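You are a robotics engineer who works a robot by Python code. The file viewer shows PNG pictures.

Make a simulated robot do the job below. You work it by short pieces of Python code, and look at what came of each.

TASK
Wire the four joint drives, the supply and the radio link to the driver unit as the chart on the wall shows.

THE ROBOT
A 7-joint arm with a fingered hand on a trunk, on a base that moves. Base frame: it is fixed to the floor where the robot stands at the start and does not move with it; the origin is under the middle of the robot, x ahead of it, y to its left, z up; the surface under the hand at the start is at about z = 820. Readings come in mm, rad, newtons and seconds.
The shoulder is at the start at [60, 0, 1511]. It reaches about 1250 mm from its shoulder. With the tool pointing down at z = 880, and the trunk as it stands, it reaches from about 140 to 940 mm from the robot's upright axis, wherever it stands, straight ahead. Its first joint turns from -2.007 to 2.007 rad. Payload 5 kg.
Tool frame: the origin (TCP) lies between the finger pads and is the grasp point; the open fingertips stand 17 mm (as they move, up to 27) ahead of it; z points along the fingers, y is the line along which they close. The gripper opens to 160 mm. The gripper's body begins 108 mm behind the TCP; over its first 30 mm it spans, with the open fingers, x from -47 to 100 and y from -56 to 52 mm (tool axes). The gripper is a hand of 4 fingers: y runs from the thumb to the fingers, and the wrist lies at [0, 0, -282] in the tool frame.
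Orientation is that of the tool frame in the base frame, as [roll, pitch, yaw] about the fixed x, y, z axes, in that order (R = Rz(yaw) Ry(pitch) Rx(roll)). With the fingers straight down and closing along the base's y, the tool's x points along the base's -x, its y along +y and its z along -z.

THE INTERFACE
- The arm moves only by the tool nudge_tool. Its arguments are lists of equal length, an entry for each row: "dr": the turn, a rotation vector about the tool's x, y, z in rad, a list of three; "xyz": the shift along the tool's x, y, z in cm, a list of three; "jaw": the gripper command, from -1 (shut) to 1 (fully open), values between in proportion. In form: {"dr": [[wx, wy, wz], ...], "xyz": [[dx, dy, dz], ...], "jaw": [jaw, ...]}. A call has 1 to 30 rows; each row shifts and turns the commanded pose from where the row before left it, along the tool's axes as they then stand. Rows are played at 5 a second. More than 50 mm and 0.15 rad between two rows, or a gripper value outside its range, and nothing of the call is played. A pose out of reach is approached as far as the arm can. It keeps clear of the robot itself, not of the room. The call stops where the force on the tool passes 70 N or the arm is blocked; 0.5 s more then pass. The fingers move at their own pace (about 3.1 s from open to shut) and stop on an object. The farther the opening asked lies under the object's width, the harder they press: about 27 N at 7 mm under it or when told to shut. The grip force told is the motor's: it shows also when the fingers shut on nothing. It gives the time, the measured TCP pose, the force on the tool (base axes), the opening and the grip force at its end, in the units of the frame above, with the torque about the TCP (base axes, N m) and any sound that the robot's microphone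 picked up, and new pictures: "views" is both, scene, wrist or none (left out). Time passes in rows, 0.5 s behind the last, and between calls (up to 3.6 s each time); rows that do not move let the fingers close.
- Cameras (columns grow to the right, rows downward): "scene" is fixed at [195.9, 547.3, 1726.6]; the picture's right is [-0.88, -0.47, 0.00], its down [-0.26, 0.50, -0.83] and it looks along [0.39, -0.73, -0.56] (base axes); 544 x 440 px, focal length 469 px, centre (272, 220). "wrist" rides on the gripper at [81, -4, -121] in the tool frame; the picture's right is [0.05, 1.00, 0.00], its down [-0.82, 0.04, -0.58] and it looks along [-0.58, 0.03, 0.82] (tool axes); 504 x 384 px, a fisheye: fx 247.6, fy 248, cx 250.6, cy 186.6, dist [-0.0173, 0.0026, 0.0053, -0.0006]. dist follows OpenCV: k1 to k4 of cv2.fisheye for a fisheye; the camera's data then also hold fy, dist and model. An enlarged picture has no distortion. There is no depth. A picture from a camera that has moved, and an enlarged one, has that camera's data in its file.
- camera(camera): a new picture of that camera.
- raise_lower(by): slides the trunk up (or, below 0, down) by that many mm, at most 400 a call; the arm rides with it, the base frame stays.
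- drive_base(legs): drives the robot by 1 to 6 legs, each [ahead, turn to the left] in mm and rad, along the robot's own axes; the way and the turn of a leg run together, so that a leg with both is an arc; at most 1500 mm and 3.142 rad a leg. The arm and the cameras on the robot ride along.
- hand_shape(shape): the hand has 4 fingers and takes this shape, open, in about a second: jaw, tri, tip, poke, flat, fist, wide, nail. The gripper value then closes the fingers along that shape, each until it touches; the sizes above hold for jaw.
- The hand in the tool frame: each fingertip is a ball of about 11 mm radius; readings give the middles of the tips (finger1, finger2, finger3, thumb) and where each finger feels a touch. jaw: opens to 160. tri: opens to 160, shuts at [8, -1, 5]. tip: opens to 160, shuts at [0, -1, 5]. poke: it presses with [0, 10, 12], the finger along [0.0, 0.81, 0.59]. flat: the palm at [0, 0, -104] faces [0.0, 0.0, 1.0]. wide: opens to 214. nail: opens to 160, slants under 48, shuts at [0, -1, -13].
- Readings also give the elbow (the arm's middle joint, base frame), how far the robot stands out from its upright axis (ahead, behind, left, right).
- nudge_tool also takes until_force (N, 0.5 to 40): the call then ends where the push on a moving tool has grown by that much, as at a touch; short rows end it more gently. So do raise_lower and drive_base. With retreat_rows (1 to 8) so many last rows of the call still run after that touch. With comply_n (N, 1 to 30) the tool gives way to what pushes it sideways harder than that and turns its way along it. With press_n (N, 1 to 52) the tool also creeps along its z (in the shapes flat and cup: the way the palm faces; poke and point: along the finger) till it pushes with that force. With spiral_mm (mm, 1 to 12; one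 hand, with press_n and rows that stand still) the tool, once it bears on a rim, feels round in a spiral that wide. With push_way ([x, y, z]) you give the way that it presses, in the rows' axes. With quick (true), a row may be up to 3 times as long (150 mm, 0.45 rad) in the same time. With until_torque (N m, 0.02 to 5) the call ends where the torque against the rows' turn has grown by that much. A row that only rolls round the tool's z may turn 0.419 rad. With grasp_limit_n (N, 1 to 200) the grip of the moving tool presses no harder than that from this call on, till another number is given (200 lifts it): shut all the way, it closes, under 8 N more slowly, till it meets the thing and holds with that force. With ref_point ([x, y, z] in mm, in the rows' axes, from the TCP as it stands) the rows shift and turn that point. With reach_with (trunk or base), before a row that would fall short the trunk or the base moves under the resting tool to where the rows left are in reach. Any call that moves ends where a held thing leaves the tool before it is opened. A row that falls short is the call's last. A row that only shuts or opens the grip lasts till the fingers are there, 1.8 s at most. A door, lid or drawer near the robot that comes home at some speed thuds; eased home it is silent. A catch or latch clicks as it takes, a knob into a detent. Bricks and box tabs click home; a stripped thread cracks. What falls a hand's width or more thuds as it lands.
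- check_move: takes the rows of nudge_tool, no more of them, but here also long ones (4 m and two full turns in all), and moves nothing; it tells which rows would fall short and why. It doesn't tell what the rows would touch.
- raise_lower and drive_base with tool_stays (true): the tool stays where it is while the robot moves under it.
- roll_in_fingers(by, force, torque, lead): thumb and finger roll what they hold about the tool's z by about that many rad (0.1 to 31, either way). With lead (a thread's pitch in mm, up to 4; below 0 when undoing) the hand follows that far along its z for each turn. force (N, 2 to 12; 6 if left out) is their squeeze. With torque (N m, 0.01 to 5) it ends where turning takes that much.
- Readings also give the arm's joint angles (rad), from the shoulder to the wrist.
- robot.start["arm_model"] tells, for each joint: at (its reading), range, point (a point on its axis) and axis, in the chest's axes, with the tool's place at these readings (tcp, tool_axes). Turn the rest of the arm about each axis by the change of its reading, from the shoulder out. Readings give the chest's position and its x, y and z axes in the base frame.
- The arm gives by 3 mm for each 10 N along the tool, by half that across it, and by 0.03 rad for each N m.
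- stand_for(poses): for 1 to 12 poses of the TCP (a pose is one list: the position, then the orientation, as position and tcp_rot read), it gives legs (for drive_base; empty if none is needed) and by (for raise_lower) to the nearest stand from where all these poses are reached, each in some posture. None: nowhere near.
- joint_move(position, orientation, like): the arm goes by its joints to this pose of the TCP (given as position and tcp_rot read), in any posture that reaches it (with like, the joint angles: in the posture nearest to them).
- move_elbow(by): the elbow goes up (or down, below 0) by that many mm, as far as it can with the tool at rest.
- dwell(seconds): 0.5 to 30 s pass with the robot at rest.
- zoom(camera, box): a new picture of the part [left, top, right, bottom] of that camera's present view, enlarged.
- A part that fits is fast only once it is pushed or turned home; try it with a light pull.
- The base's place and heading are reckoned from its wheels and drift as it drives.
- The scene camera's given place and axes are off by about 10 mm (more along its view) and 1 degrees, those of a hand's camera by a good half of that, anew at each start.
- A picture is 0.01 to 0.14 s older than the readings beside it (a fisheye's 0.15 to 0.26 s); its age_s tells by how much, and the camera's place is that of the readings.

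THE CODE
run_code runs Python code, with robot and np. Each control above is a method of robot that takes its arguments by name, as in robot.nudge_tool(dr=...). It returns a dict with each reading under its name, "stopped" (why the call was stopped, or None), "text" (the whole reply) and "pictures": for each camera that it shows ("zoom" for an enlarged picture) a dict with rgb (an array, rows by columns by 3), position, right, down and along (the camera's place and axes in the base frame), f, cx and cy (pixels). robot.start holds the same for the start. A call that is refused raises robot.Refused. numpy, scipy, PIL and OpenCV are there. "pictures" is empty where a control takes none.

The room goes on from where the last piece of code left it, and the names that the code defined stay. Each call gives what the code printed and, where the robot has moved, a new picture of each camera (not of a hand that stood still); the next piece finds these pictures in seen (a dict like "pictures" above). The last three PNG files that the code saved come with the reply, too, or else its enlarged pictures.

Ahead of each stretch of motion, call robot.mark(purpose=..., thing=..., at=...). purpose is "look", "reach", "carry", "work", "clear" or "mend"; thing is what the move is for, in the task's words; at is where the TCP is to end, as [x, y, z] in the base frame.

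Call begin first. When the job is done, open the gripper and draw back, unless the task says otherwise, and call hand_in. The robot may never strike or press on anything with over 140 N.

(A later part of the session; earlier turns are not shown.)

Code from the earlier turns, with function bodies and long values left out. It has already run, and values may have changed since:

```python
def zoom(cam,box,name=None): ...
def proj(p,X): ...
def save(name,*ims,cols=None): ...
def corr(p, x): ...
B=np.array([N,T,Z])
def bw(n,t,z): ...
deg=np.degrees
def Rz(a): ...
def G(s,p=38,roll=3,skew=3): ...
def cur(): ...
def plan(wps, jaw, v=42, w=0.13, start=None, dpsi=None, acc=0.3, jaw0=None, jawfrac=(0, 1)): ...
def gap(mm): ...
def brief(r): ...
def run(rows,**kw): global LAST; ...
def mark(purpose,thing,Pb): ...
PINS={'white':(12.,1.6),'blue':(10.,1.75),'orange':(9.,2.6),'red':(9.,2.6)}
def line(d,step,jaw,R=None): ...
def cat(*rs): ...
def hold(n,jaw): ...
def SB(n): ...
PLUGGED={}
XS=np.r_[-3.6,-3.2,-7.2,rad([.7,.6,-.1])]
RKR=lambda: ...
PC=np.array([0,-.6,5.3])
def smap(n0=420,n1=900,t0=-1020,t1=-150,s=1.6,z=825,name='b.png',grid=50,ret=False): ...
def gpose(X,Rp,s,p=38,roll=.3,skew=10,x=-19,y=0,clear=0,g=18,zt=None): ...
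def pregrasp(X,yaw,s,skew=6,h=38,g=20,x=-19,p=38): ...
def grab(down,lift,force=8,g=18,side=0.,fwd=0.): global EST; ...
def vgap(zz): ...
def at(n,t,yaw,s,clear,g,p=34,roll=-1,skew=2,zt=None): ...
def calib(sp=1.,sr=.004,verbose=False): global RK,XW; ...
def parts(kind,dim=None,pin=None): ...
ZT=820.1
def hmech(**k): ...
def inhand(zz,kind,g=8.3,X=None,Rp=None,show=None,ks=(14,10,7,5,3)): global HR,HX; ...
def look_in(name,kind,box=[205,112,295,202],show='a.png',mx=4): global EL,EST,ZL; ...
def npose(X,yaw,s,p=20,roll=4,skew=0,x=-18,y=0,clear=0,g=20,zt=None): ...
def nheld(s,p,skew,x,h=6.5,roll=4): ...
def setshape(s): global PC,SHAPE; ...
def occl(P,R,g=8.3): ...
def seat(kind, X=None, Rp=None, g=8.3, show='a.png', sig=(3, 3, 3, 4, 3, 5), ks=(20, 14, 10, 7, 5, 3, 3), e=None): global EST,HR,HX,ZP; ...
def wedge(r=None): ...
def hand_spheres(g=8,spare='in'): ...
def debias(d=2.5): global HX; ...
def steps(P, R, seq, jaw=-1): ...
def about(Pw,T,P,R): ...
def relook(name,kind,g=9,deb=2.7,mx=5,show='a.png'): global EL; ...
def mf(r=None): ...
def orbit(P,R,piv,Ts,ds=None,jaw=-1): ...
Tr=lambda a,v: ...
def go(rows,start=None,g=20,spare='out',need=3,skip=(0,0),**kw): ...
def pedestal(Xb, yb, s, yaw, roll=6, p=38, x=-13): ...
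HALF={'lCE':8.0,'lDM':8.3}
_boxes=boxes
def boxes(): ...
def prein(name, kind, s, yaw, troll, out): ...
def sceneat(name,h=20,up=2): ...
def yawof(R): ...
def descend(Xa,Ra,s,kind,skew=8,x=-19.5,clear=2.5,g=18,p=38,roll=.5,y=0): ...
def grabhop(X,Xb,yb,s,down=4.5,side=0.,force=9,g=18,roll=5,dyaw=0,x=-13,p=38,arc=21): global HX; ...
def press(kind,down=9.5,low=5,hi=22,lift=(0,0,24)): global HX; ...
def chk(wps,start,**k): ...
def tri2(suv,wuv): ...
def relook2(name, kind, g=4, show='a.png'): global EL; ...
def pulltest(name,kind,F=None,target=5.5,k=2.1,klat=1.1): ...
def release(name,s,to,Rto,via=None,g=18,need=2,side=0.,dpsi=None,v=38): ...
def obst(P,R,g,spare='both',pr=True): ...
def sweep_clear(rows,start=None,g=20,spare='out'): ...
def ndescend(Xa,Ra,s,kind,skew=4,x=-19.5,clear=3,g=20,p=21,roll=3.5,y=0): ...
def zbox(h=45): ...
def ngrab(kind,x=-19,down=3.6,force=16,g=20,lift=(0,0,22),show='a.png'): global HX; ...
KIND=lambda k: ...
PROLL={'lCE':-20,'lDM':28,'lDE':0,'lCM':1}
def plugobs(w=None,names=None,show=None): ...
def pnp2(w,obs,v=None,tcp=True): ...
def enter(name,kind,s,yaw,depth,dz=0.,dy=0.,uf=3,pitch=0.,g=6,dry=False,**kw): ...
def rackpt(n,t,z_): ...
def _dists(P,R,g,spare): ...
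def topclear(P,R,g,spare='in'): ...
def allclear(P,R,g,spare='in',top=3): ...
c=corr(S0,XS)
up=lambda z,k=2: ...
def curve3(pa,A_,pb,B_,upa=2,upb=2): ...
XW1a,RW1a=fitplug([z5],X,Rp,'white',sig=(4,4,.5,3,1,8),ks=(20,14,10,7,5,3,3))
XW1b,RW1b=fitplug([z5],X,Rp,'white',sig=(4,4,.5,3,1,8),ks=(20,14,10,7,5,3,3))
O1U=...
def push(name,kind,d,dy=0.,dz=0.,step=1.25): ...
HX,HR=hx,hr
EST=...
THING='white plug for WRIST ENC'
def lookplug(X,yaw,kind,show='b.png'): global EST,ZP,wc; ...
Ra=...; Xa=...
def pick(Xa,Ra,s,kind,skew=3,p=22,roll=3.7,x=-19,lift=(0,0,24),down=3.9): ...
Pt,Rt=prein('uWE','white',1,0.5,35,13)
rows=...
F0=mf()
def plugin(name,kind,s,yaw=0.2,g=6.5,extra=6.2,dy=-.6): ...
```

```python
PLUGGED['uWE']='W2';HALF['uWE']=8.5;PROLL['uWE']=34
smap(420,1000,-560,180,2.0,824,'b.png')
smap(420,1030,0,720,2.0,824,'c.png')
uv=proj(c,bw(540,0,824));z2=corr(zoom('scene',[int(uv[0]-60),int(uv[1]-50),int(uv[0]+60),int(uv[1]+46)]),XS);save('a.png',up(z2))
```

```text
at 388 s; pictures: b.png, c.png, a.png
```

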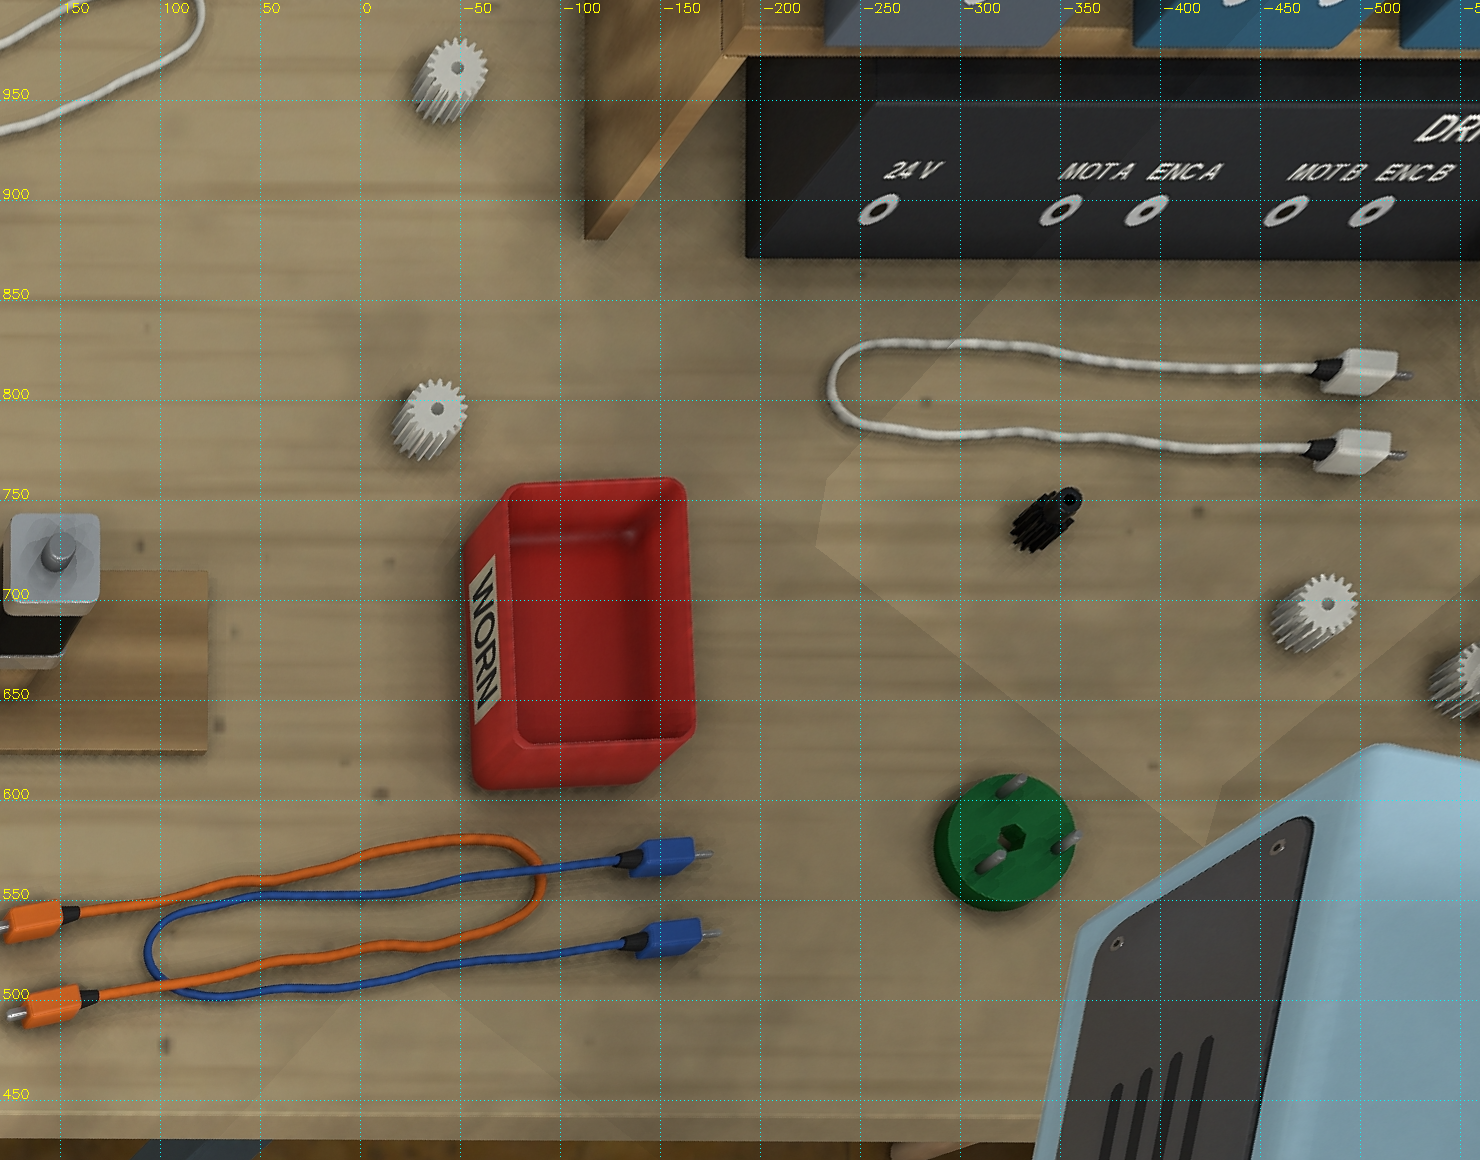

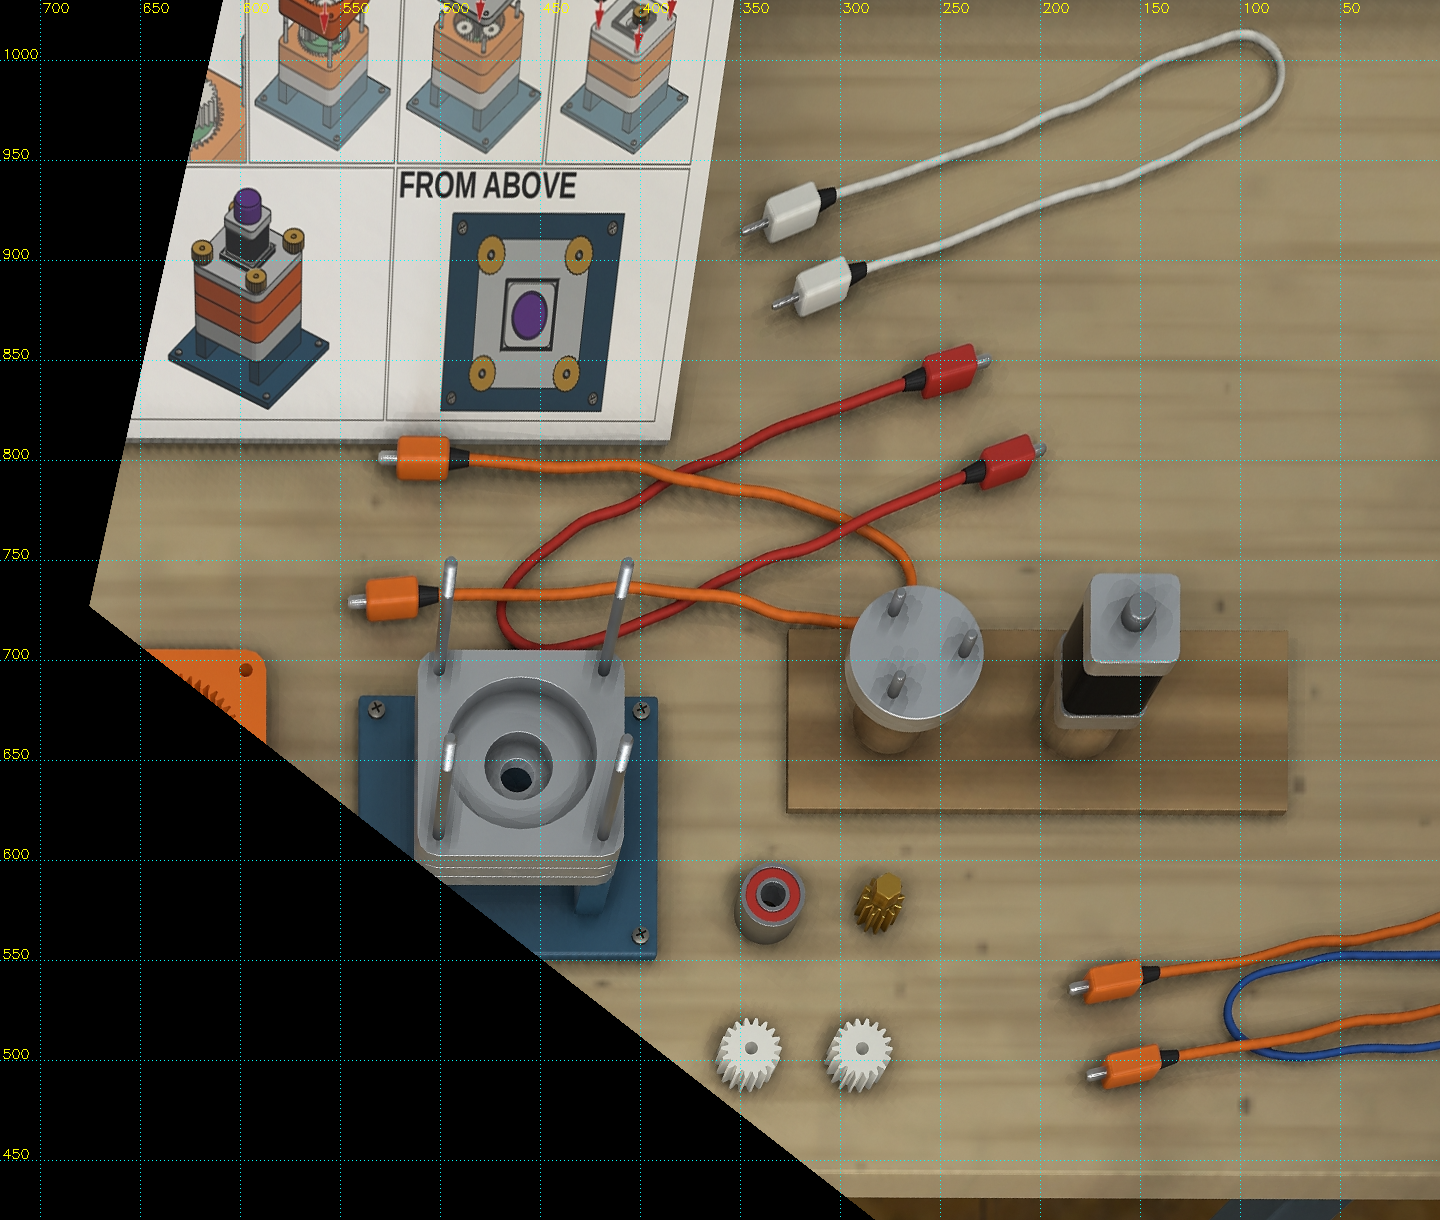

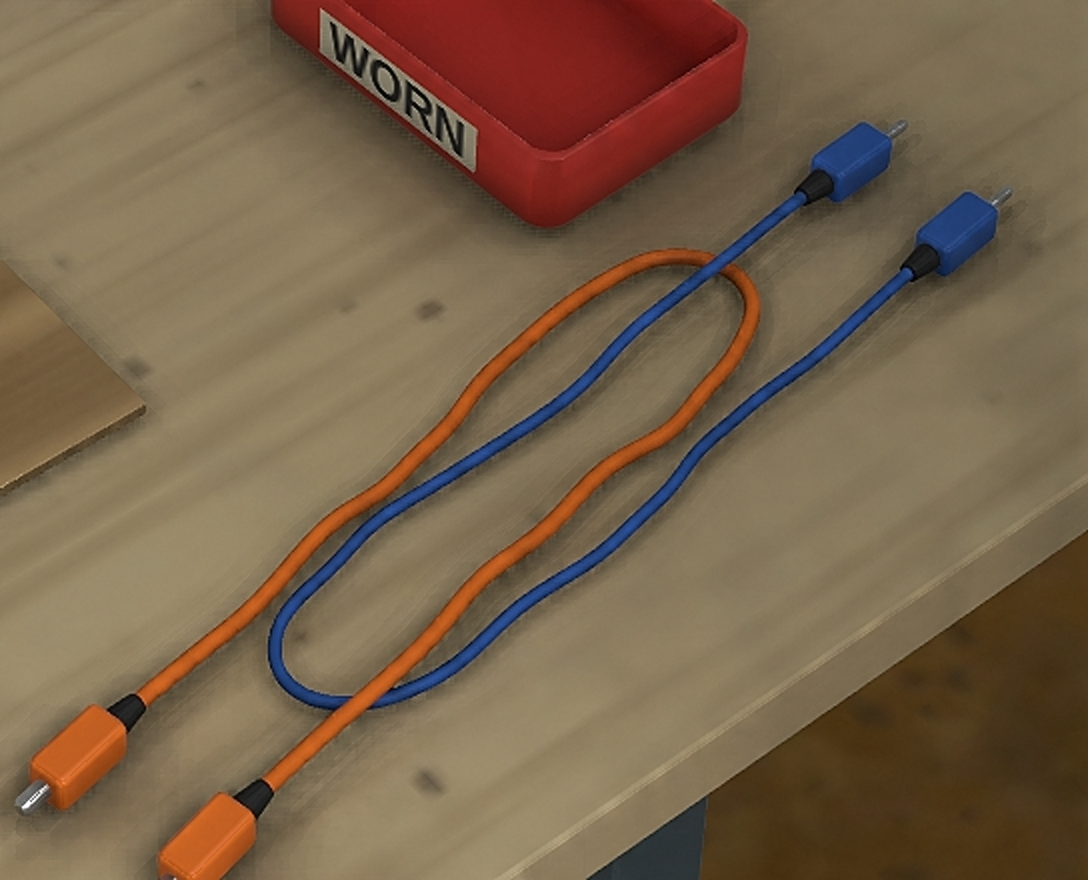

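```python
hx,hr=HX.copy(),HR.copy();setshape('tip')
print({k:np.round(np.array(v)).tolist() for k,v in _boxes().items() if not k.startswith('mot')})
for p in(38,30):
    P,R=gpose(XW1a,RW1a,-1,p=p,roll=.5,skew=8,x=-19.5,clear=0,g=18,zt=ZT);print('pick',p,P,allclear(P,R,18,'out',4));obst(P,R,18,'both')
    for roll in(5,0,-4):
      for dy in(0,-10):
        ty=yawof(RW1a)-8+dy
        Rt=Rz(ty)@G(-1,p,roll,0);pin=np.r_[XW1b[:2],ZT+13+6.5]+RW1b@np.array([-13,0,0]);Pp=pin-Rt@PC
        print('   pedestal roll',roll,'dyaw',dy,allclear(Pp,Rt,7,'in',4),'%.0f'%obst(Pp,Rt,7,'in',pr=False))
# insertion
for s,nm in((-1,'lAE'),(-1,'lBE'),(1,'lAE'),(1,'lBE')):
    Rg=G(s,38,0,7);HR=Rg.T;HX=PC-HR@np.array([-19.5,0,0.5])
    for tr in(4,12,20):
        Pt,Rt=prein(nm,'white',s,2.,tr,-13.9);print(nm,s,tr,allclear(Pt,Rt,5,'in',4),'| open',allclear(Pt,Rt,18,'out',3))
HX,HR=hx,hr;setshape('nail')
```

```text
{'driver': [[0.0, 90.0], [-317.0, 317.0], [-24.0, 48.0]], 'shelf': [[10, 150], [-388, 388], [58, 70]], 'legL': [[10, 150], [376, 388], [-24, 70]], 'legR': [[10, 150], [-388, -376], [-24, 70]], 'table': [[-437.0, 160.0], [-500.0, 2000.0], [-60.0, -24.0]], 'wall': [[160, 200], [-2000, 2000], [-100, 900]], 'supply': [[0, 115], [265, 365], [70, 141]], 'radio': [[0, 80], [-355, -275], [70, 137]], 'drv180': [[0, 90], [135, 225], [70, 137]], 'drv60': [[0, 90], [15, 105], [70, 137]], 'drv-60': [[0, 90], [-105, -15], [70, 137]], 'drv-180': [[0, 90], [-225, -135], [70, 137]], 'PlCE': [[-26.0, 0.0], [-83.0, -69.0], [-7.0, 7.0]], 'BlCE': [[-42.0, -26.0], [-80.0, -72.0], [-4.0, 4.0]], 'PlDM': [[-26.0, 0.0], [-151.0, -137.0], [-7.0, 7.0]], 'BlDM': [[-42.0, -26.0], [-148.0, -140.0], [-4.0, 4.0]], 'PlDE': [[-26.0, 0.0], [-193.0, -179.0], [-7.0, 7.0]], 'BlDE': [[-42.0, -26.0], [-190.0, -182.0], [-4.0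, 4.0]], 'PlCM': [[-26.0, 0.0], [-41.0, -27.0], [-7.0, 7.0]], 'BlCM': [[-42.0, -26.0], [-38.0, -30.0], [-4.0, 4.0]], 'PuEM': [[-26.0, 0.0], [-46.0, -32.0], [87.0, 101.0]], 'BuEM': [[-42.0, -26.0], [-42.0, -36.0], [90.0, 98.0]], 'PuEE': [[-26.0, 0.0], [-88.0, -74.0], [87.0, 101.0]], 'BuEE': [[-42.0, -26.0], [-84.0, -78.0], [90.0, 98.0]], 'PuWM': [[-26.0, 0.0], [-166.0, -152.0], [87.0, 101.0]], 'BuWM': [[-42.0, -26.0], [-162.0, -156.0], [90.0, 98.0]], 'PuWE': [[-26.0, 0.0], [-208.0, -194.0], [87.0, 101.0]], 'BuWE': [[-42.0, -26.0], [-204.0, -198.0], [90.0, 98.0]]}
pick 38 [ 773.3 -483.5  840.8] thnail/table 0.8, f2nail/table 2.1, th/table 4.5, spare/table 5.0
   things: spare/gear2 7.0, sparenail/gear1 43.3, spare/pinion 51.7
   pedestal roll 5 dyaw 0 palm/drv60 -23.4, th/driver -20.4, wrist/mot180 -16.2, th/drv60 -12.1 13
   pedestal roll 5 dyaw -10 palm/drv60 -36.8, wrist/mot180 -33.6, th/driver -22.8, th/drv60 -18.8 21
   pedestal roll 0 dyaw 0 th/driver -16.9, palm/drv60 -13.9, sparenail/table -11.1, palm/drv180 -10.1 14
   pedestal roll 0 dyaw -10 palm/drv60 -27.7, wrist/mot180 -22.5, th/driver -19.5, palm/shelf -14.0 12
   pedestal roll -4 dyaw 0 sparenail/table -18.1, spare/table -14.4, th/driver -13.8, palm/drv60 -8.1 15
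   pedestal roll -4 dyaw -10 palm/drv60 -23.7, sparenail/table -18.1, th/driver -16.6, spare/table -14.4 6
pick 30 [ 773.2 -484.1  841.4] thnail/table 0.8, f2nail/table 2.0, th/table 4.7, f2/table 6.7
   things: spare/gear2 9.0, sparenail/gear1 39.9, spare/pinion 62.9
   pedestal roll 5 dyaw 0 palm/drv60 -20.6, th/driver -19.3, th/drv60 -10.3, th/shelf -3.9 15
   pedestal roll 5 dyaw -10 palm/drv60 -31.8, th/driver -20.7, th/drv60 -16.1, th/shelf -7.6 18
   pedestal roll 0 dyaw 0 th/driver -15.5, palm/drv60 -13.4, sparenail/table -7.6, th/drv60 -7.1 16
   pedestal roll 0 dyaw -10 palm/drv60 -27.6, th/driver -17.1, th/drv60 -11.5, sparenail/table -7.6 9
   pedestal roll -4 dyaw 0 sparenail/table -14.6, th/driver -12.1, spare/table -10.8, palm/drv60 -5.3 14
   pedestal roll -4 dyaw -10 palm/drv60 -22.0, sparenail/table -14.6, th/driver -13.8, spare/table -10.8 5
lAE -1 4 sparenail/driver 0.5, sparenail/table 1.1, spare/driver 2.0, thnail/driver 2.5 | open thnail/driver 1.4, th/driver 4.1, thnail/table 7.7
lAE -1 12 sparenail/driver 0.3, spare/driver 1.8, thnail/driver 2.5, th/driver 5.1 | open thnail/driver 1.5, th/driver 4.1, thnail/table 4.8
lAE -1 20 sparenail/driver 2.0, spare/driver 2.5, thnail/driver 2.5, thnail/table 4.5 | open thnail/driver 1.5, thnail/table 2.3, th/driver 4.1
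lBE -1 4 sparenail/driver 0.5, sparenail/table 1.1, spare/driver 2.0, thnail/driver 2.5 | open thnail/driver 1.4, spare/BuEM 2.9, th/driver 4.1
lBE -1 12 sparenail/driver 0.3, spare/driver 1.8, spare/BuEM 2.0, thnail/driver 2.5 | open spare/BuEM -3.8, thnail/driver 1.5, th/driver 4.1
lBE -1 20 spare/PuEM 1.1, sparenail/driver 2.0, spare/driver 2.5, thnail/driver 2.5 | open spare/BuEM -10.5, spare/PuEM 0.5, spare/PuEE 1.4
lAE 1 4 sparenail/driver 0.5, sparenail/table 1.1, spare/driver 2.0, thnail/driver 2.5 | open thnail/driver 1.4, th/driver 4.1, thnail/table 7.7
lAE 1 12 sparenail/driver 0.3, spare/driver 1.8, thnail/driver 2.5, th/driver 5.1 | open thnail/driver 1.5, th/driver 4.1, thnail/table 4.8
lAE 1 20 sparenail/driver 2.0, spare/driver 2.5, thnail/driver 2.5, thnail/table 4.5 | open thnail/driver 1.5, thnail/table 2.3, th/driver 4.1
lBE 1 4 sparenail/driver 0.5, sparenail/table 1.1, spare/driver 2.0, thnail/driver 2.5 | open thnail/driver 1.4, th/driver 4.1, thnail/table 7.7
lBE 1 12 sparenail/driver 0.3, spare/driver 1.8, thnail/driver 2.5, th/driver 5.1 | open thnail/driver 1.5, th/driver 4.1, thnail/table 4.8
lBE 1 20 th/BlCM -0.2, sparenail/driver 2.0, th/PlCM 2.0, spare/driver 2.5 | open th/BlCM -2.0, th/PlCM -1.1, thnail/driver 1.5
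at 388 s; pictures: none, as the robot has not moved
```

```python
hx,hr=HX.copy(),HR.copy();setshape('tip')
for p in(38,):
    for roll in(5,7):
      for ca in(20,25,30,35,40):
        ty=yawof(RW1b)+ca
        Rt=Rz(ty)@G(-1,p,roll,0);pin=np.r_[XW1b[:2],ZT+13+6.5+1]+RW1b@np.array([-13,0,0]);Pp=pin-Rt@PC
        C,rr,nm=hand_spheres(7,'in');W=C@Rt.T+Pp;d=np.linalg.norm(W[:,None]-O1U[None,:,:3],axis=2)-rr[:,None]
        print('   pedestal roll',roll,'cross',ca,allclear(Pp,Rt,7,'in',4),'%.0f'%obst(Pp,Rt,7,'in',pr=False),'O1 strand %.0f'%d.min())
HX,HR=hx,hr;setshape('nail')
```

```text
pedestal roll 5 cross 20 th/driver -3.4, sparenail/table -1.1, spare/table 1.6, thnail/table 3.4 4 O1 strand 22
   pedestal roll 5 cross 25 sparenail/table -1.1, th/driver 1.1, spare/table 1.6, thnail/table 3.4 9 O1 strand 16
   pedestal roll 5 cross 30 sparenail/table -1.1, spare/table 1.6, thnail/table 3.4, th/driver 5.8 14 O1 strand 11
   pedestal roll 5 cross 35 sparenail/table -1.1, spare/table 1.6, thnail/table 3.4, f2nail/table 7.0 20 O1 strand 7
   pedestal roll 5 cross 40 sparenail/table -1.1, spare/table 1.6, thnail/table 3.4, f2nail/table 7.0 25 O1 strand 6
   pedestal roll 7 cross 20 th/driver -4.6, sparenail/table 2.5, thnail/table 2.9, spare/table 5.0 6 O1 strand 22
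   pedestal roll 7 cross 25 th/driver -0.2, sparenail/table 2.5, thnail/table 2.9, spare/table 5.0 11 O1 strand 15
   pedestal roll 7 cross 30 sparenail/table 2.5, thnail/table 2.9, th/driver 4.7, spare/table 5.0 16 O1 strand 9
   pedestal roll 7 cross 35 sparenail/table 2.5, thnail/table 2.9, spare/table 5.0, th/table 6.7 22 O1 strand 7
   pedestal roll 7 cross 40 sparenail/table 2.5, thnail/table 2.9, spare/table 5.0, th/table 6.7 27 O1 strand 5
at 388 s; pictures: none, as the robot has not moved
```

```python
Pm=np.array([745,-575,1010.]);Rm=Rz(38)@G(1,12,6,0)
r=release('uWE',1,Pm,Rm,via=[(np.array([792,-725,998.]),Rz(4)@G(1,20,22,0))],dpsi='short',v=40)
THING='white plug for ENC A'
if r:
    P,R=None,None
    setshape('tip');P,R=pregrasp(XW1a,yawof(RW1a),-1,skew=8,h=46)
    mark('reach',THING,P-[0,0,46])
    LAST=robot.hand_shape(shape='tip');brief(LAST)
    rows=plan([(np.array([760,-490,965.]),R),(P,R)],gap(20),jaw0=1,jawfrac=(0,.5),v=24,w=.1)
    r=go(rows,g=30)
    if r:
        Xa,Ra=lookplug(XW1a,yawof(RW1a),'white')
        save('c.png',up(sceneat('uWE')))
```

```text
path clearance [-2, -1, 4, 17, 43, 66, 77, 83, 87, 89, 93, 92, 90] things min 151 at row 0
t 390.9 P [ 742.5 -574.7 1010.9] psi 37.5 F [-0.5 -0.2  0.8] gap 19.0 0.0 q [ 1.18  1.27  1.12  1.69  2.08 -0.98  0.99] ch 1350.4 stopped: None
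   > joints allow a turn about the tool's z of: [2.443, -4.014]
t 391.8 P [ 742.9 -574.7 1010.8] psi 37.4 F [ 0.5 -0.3 -0.7] gap 158.1 0.1 q [ 1.18  1.27  1.12  1.69  2.08 -0.98  0.99] ch 1350.4 stopped: None
path clearance [78, 78, 77, 75, 72, 70, 68, 65, 63, 62, 57, 50, 41, 28, 24, 21, 19, 18] things min 52 at row 17
t 395.9 P [ 774.9 -484.9  887.1] psi 77.6 F [ 0.3 -0.1  0. ] gap 21.2 0.1 q [ 0.5   1.31  0.71  1.68  1.49 -1.31  1.17] ch 1350.6 stopped: None
   > joints allow a turn about the tool's z of: [1.745, -4.189]
plug [ 771.3 -505.2  826.2] rpy [  0.2   0.4 -94.8] z by length 824.2 tool z cam/read 887.2 887.1
at 396 s; pictures: scene, wrist, b.png, c.png
```

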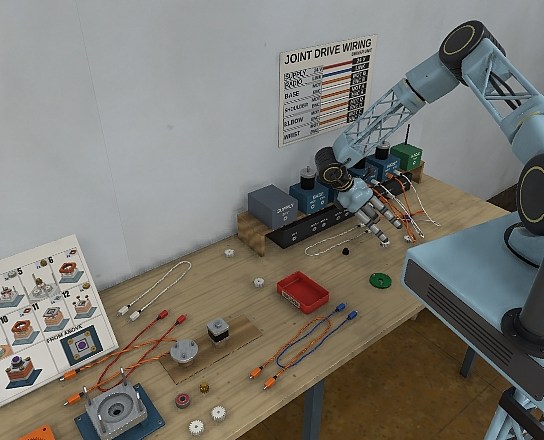

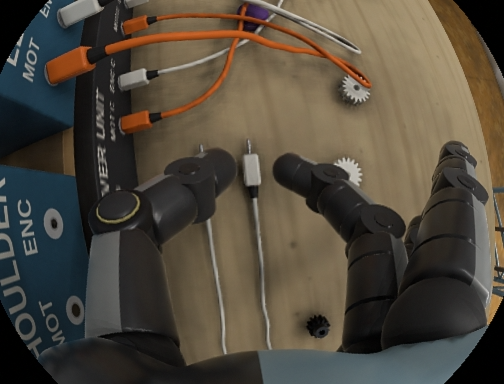

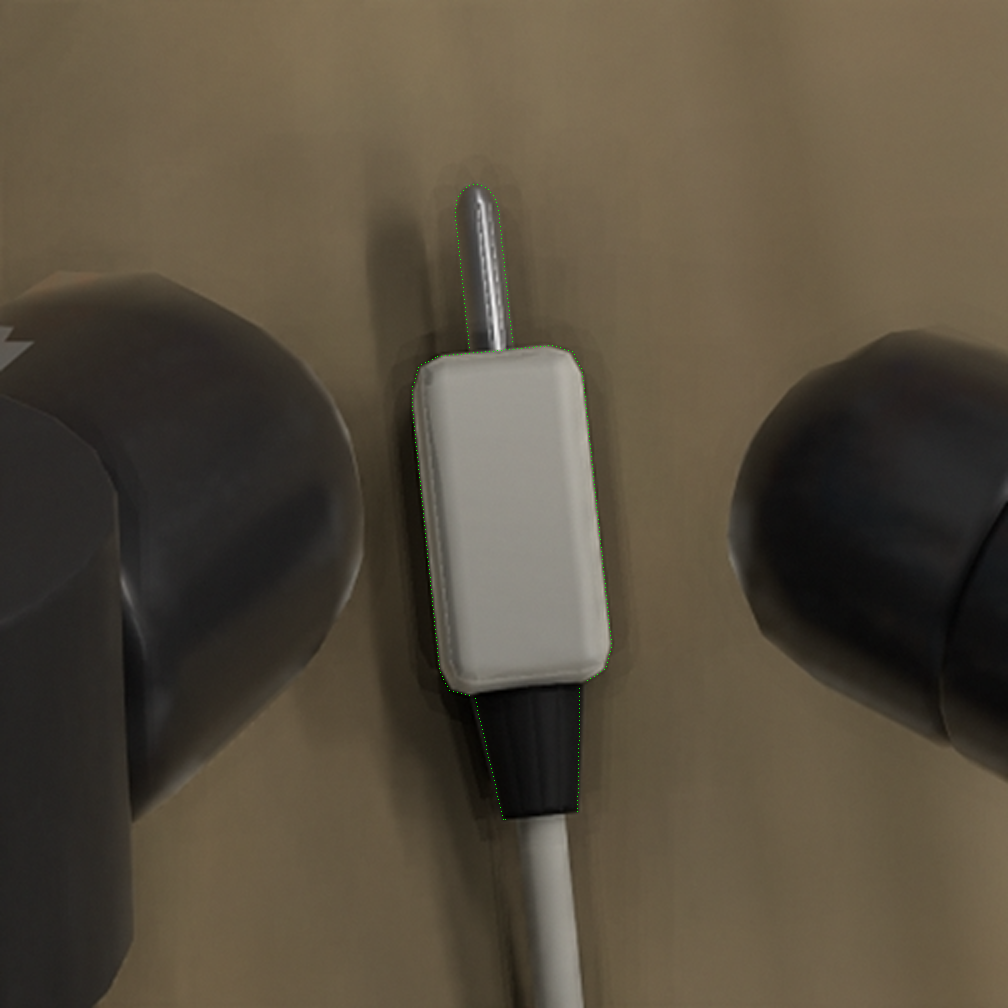

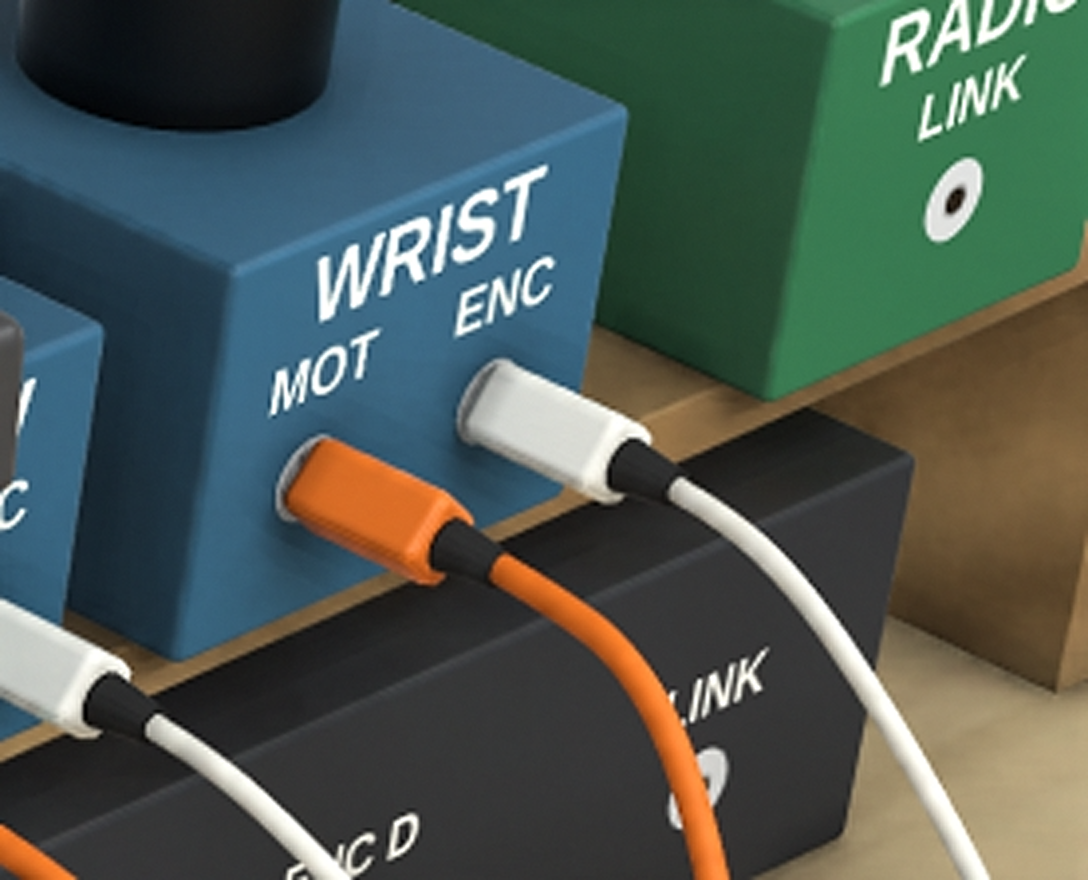

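```python
Xa[2]=826.6
X,Rp=descend(Xa,Ra,-1,'white')
XW1b=XW1b+(Xa-XW1a)*[1,1,0]
def grabhop(Xb,yb,s,down=4.5,side=0.,fwd=0.,force=9,g=18,roll=6,cross=None,dyaw=0,x=-13,p=38,arc=21,dry=False):
    global HX
    P0,R0=EST;Rp=R0@HR;d=np.array([0,0,-down])+side*Rp[:,1]+fwd*Rp[:,0]
    hx=HX-R0.T@d;pc=HR.T@(PC-hx);hx=PC-HR@np.array([pc[0],0.5*-s,9.])
    ty=deg(np.arctan2(*(-s*R0[:2,0])[::-1]))+dyaw if cross is None else yb+cross
    Rt=Rz(ty)@G(s,p,roll,0);pin=np.r_[Xb[:2],ZT+13+6.5+9]+Rz(yb)@np.array([x,0,0]);Pp=pin-Rt@PC
    P1=P0+d;u=(Pp-P1)*[1,1,0]
    rows=cat(line(d,2.5,gap(g),R0),hold(2,-1),plan([(P1+u*.08+[0,0,15],None),(P1+u*.5+[0,0,arc+2],None),(Pp-u*.05+[0,0,5],Rt),(Pp+[0,0,1.5],Rt)],-1,start=(P1,R0),v=16,acc=.4),hold(1,-1))
    sweep_clear(rows,EST,8,'out');print('pinch x',pc[0],'| at pedestal',allclear(Pp,Rt,8,'in'))
    if dry: return
    HX=hx;mark('carry',THING+' (onto its twin, to deepen the pinch)',Pp)
    r=run(rows,grasp_limit_n=force);wedge();return r
grabhop(XW1b,yawof(RW1b),-1,cross=32,roll=6.5,dry=True)
```

```text
path clearance [19, 20, 18, 8, 3] things min 31 at row 4
t 397.4 P [ 772.3 -482.8  843.9] psi 77.3 F [-0.  -0.7 -0.6] gap 16.5 0.0 q [ 0.47  1.37  0.68  1.64  1.45 -1.28  1.2 ] ch 1350.6 stopped: None
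   > joints allow a turn about the tool's z of: [1.745, -4.189]
plug [ 770.3 -503.4  826.7] rpy [  0.2   0.9 -94.6] | pinch in plug axes [-18.4   0.7  13.1] tool y in plug axes (skew,roll) 8.1 0.3 tilt 38.7 | tool [ 772.6 -482.   844.3]
path clearance [2, 0, 0, 0, 2, 7, 12, 16, 20, 19, 10, 7, 7] things min 21 at row 6
pinch x -18.360155144395144 | at pedestal th/driver 7.0, sparenail/table 9.7, thnail/table 11.0
at 397 s; pictures: scene, wrist, a.png
```

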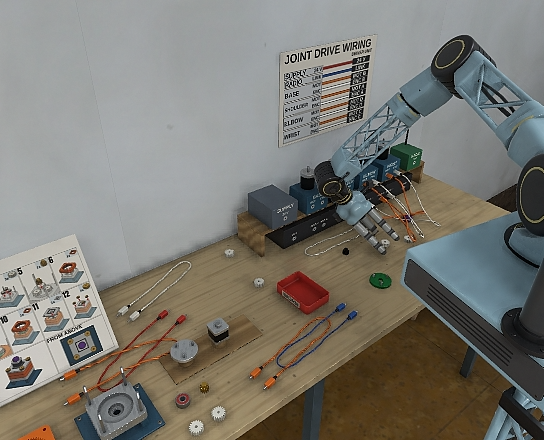

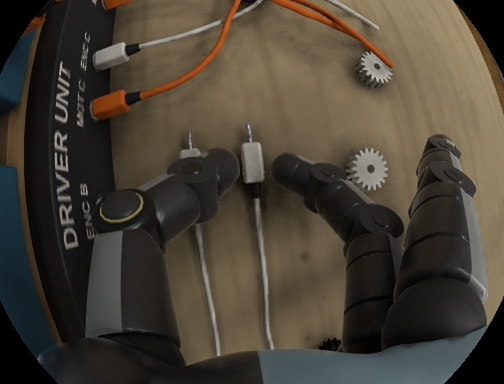

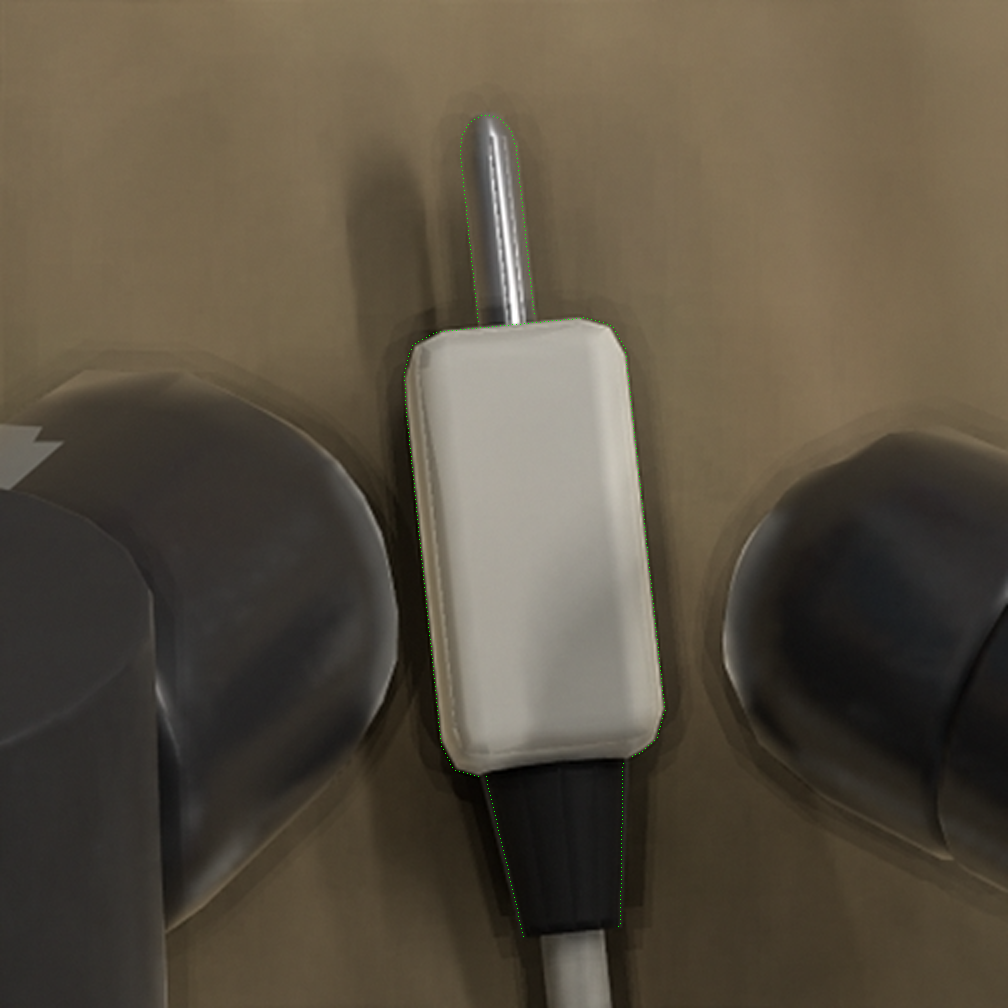

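```python
XW1b=XW1b+(X-Xa)*[1,1,0]
r=grabhop(XW1b,yawof(RW1b),-1,cross=32,roll=6.5,down=5.0,fwd=-1)
X,Rp=seat('white',g=8,sig=(3,3,2,6,4,6),ks=(24,14,10,7,5,3,3))
```

```text
path clearance [3, 1, -1, -1, -1, 2, 6, 11, 15, 19, 20, 11, 8, 8] things min 22 at row 7
pinch x -19.352008502429324 | at pedestal th/driver 8.0, sparenail/table 9.7, thnail/table 11.0
t 401.4 P [ 810.4 -492.   855.8] psi 118.9 F [-0.7 -0.6  0. ] gap 8.3 4.0 q [ 0.49  1.29  0.59  1.8   1.1  -1.07  0.83] ch 1350.7 stopped: None
   > touch: [-, [-1.4, 7.3, 6.6], -, [-1.4, -5.9, 8.2]]
   > joints allow a turn about the tool's z of: [2.618, -6.283]
   wedge: f2 x -11 z 6 deg (r 8.6) | th x -8 z 20 deg (r 11.8)
plug [ 820.3 -511.5  841.1] rpy [ -5.9   1.7 -56.8] | pinch in plug axes [-20.3   1.3   8.7] tool y in plug axes (skew,roll) 6.4 0.4 tilt 38.9 | tool [ 809.6 -490.7  854.4]
at 401 s; pictures: scene, wrist, a.png
```

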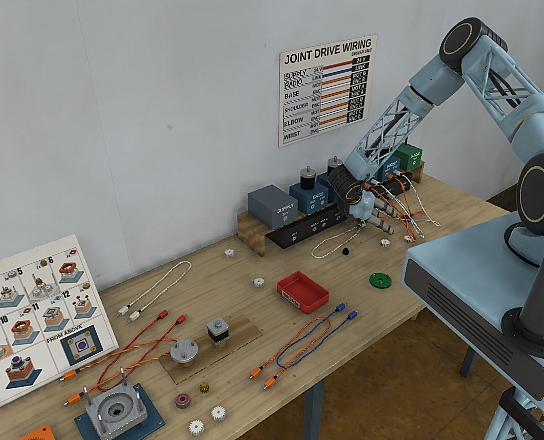

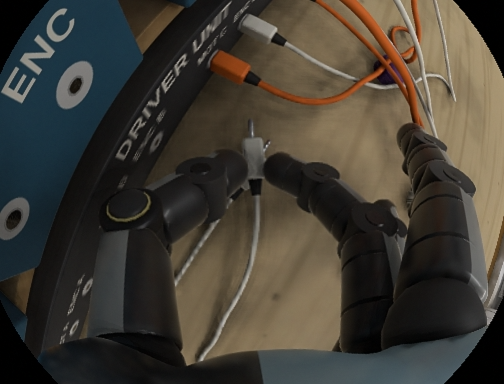

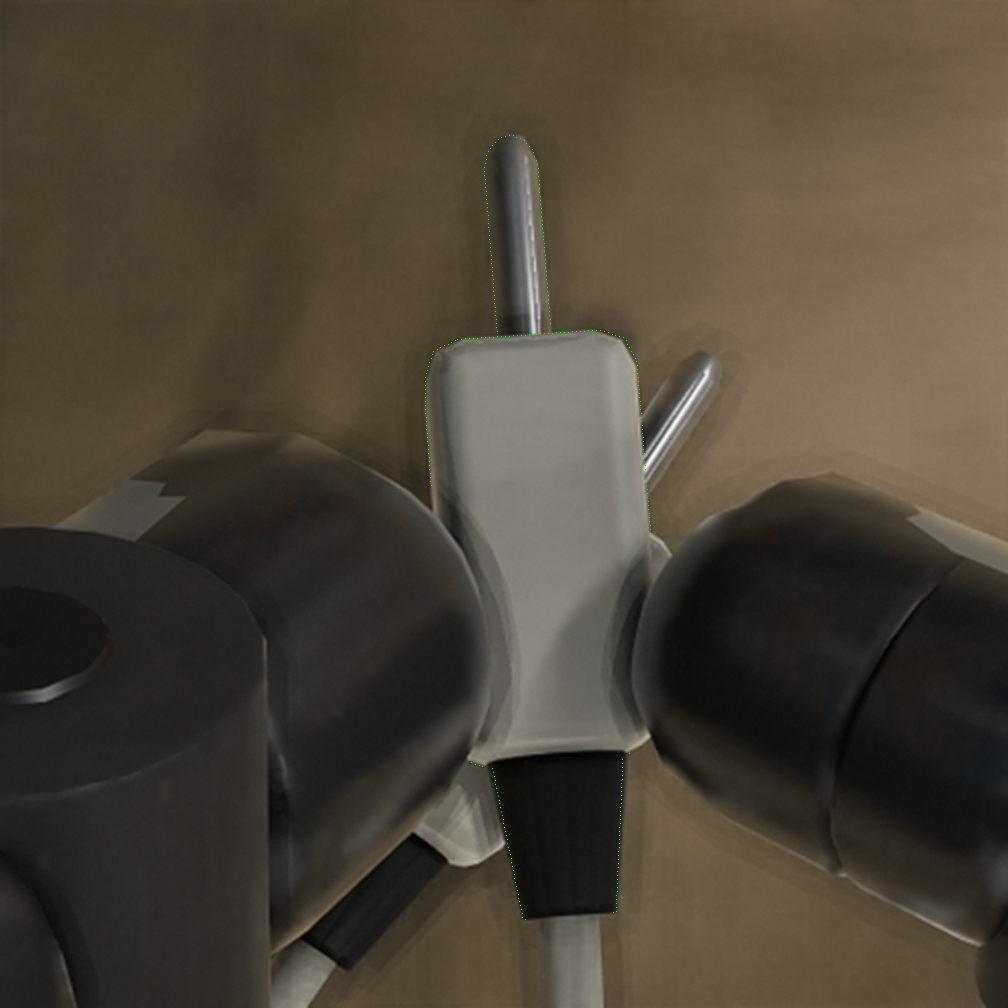

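```python
X,Rp=press('white',down=10,lift=(-5,3,24))
smap(640,900,-600,-180,2.6,824,'b.png')
```

```text
t 402.8 P [ 810.2 -492.4  845.1] psi 118.9 F [1.1 0.4 4.4] gap 8.6 5.1 q [ 0.48  1.3   0.59  1.79  1.08 -1.07  0.84] ch 1350.7 stopped: None
   > touch: [-, [0.4, 7.3, 5.2], -, [-3.3, -7.4, 6.0]]
   > joints allow a turn about the tool's z of: [2.618, -6.283]
   wedge: f2 x 3 z -7 deg (r 6.8) | th x -23 z 21 deg (r 9.4)
t 404.2 P [ 805.4 -488.9  866.8] psi 119.0 F [-0.1  0.9 -0.6] gap 6.5 10.0 q [ 0.49  1.26  0.6   1.83  1.1  -1.07  0.84] ch 1350.7 stopped: None
   > touch: [-, [-0.1, 7.4, 5.0], -, [-0.1, -6.6, 4.3]]
   > joints allow a turn about the tool's z of: [2.618, -6.283]
   wedge: f2 x -1 z -15 deg (r 5.7) | th x -1 z 5 deg (r 8.2)
[[29.3, 95.0, 5.4], [0.0, 12.9, 6.5], [-29.6, 94.2, 3.9], [0.0, -14.8, 3.6]]
plug [ 814.6 -509.3  861. ] rpy [ -2.3   1.3 -60.2] | pinch in plug axes [-19.6   1.6   1.5] tool y in plug axes (skew,roll) 3.1 3.9 tilt 39.0 | tool [ 804.6 -488.6  867. ]
at 404 s; pictures: scene, wrist, a.png, b.png
```

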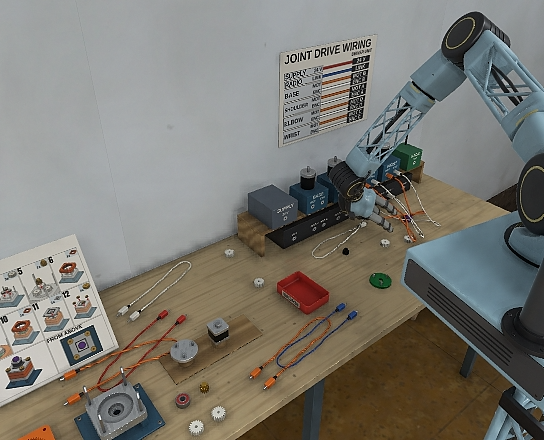

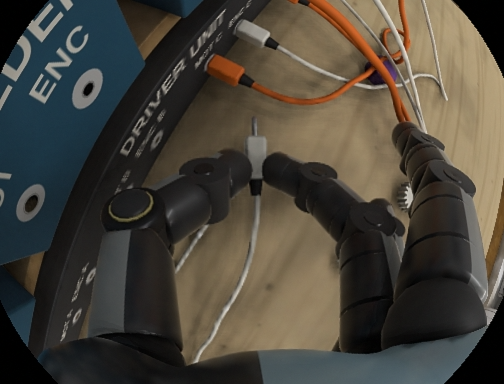

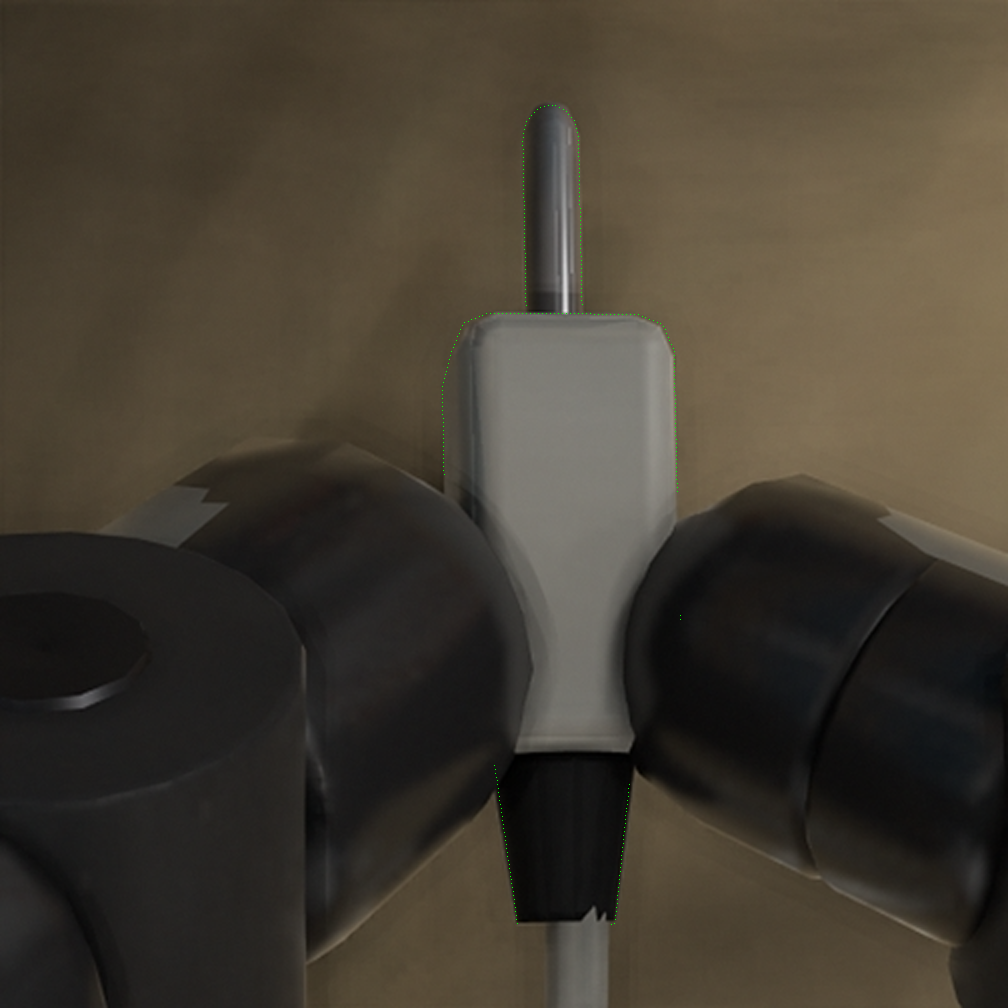

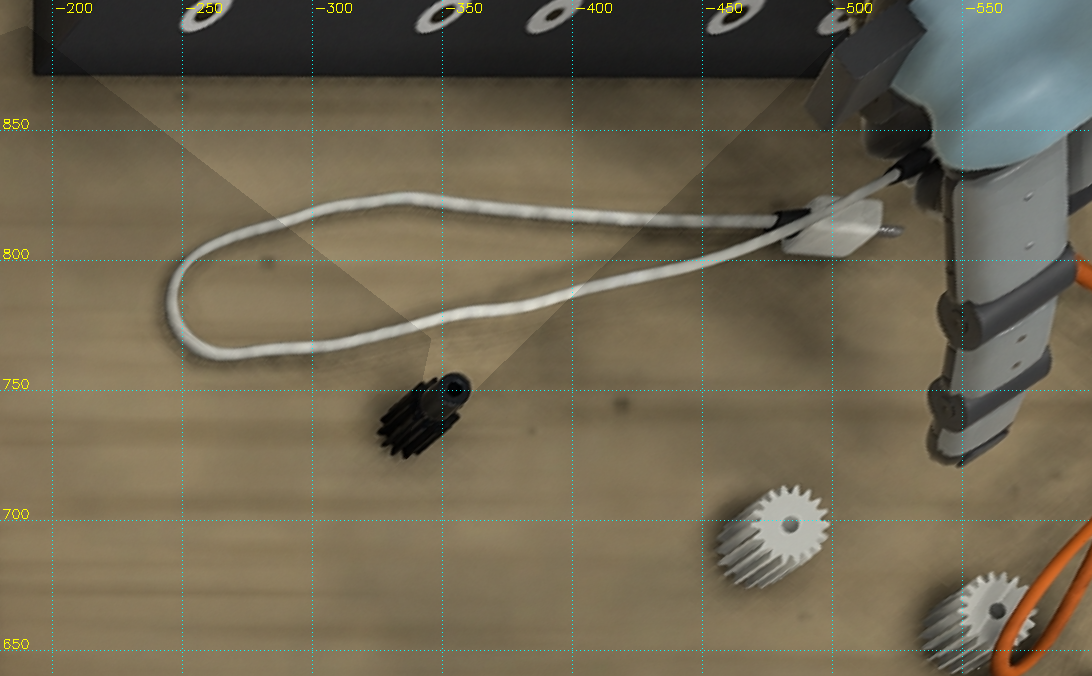

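```python
P0,R0=cur()
R1=Rz(-50)@G(-1,36,4,0)
rows=plan([(np.array([790,-462,965.]),R0),(np.array([778,-365,1085.]),None),(np.array([778,-290,1250.]),None),(np.array([765,-285,1400.]),R1)],-1,v=32,acc=.2)
mark('carry',THING+' (lift the cable clear of the small parts)',[765,-285,1400.])
r=go(rows,g=7,spare='in',grasp_limit_n=27);wedge()
def hang(name='b.png',half=330):
    P=cur()[0];a=proj(c,B.T@(P+[0,0,60]));b=proj(c,B.T@np.r_[P[:2],790.]);m=(a+b)/2;h=abs(a[1]-b[1])/2+8
    z=corr(zoom('scene',[int(max(0,m[0]-h*1.24)),int(max(0,m[1]-h)),int(min(544,m[0]+h*1.24)),int(min(440,m[1]+h))]),XS);save(name,up(z));return z
zh=hang()
X,Rp=seat('white',g=6,sig=(3,3,2,6,6,6),ks=(24,14,10,7,5,3,3))
```

```text
path clearance [15, 16, 19, 23, 27, 44, 62, 66, 75, 92, 107, 121, 140, 160, 183, 207, 209, 212, 217, 221, 224, 226, 227] things min 29 at row 0
t 409.3 P [ 768.5 -286.7 1401.8] psi 131.1 F [-1.1  0.4 -0.7] gap 6.0 11.9 q [ 0.82  0.39  1.36  2.01  2.01 -1.17  0.14] ch 1351.1 stopped: None
   > touch: [-, [0.0, 7.1, 4.5], -, [-0.1, -6.1, 4.3]]
   > joints allow a turn about the tool's z of: [2.967, -3.142]
   wedge: f2 x 0 z -19 deg (r 6.1) | th x -1 z 5 deg (r 8.7)
plug [ 781.8 -303.3 1394. ] rpy [ -0.6   0.7 -47.3] | pinch in plug axes [-19.9   1.5   1.9] tool y in plug axes (skew,roll) 3.1 3.9 tilt 36.3 | tool [ 767.3 -285.5 1400.4]
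at 411 s; pictures: scene, wrist, b.png, a.png
```

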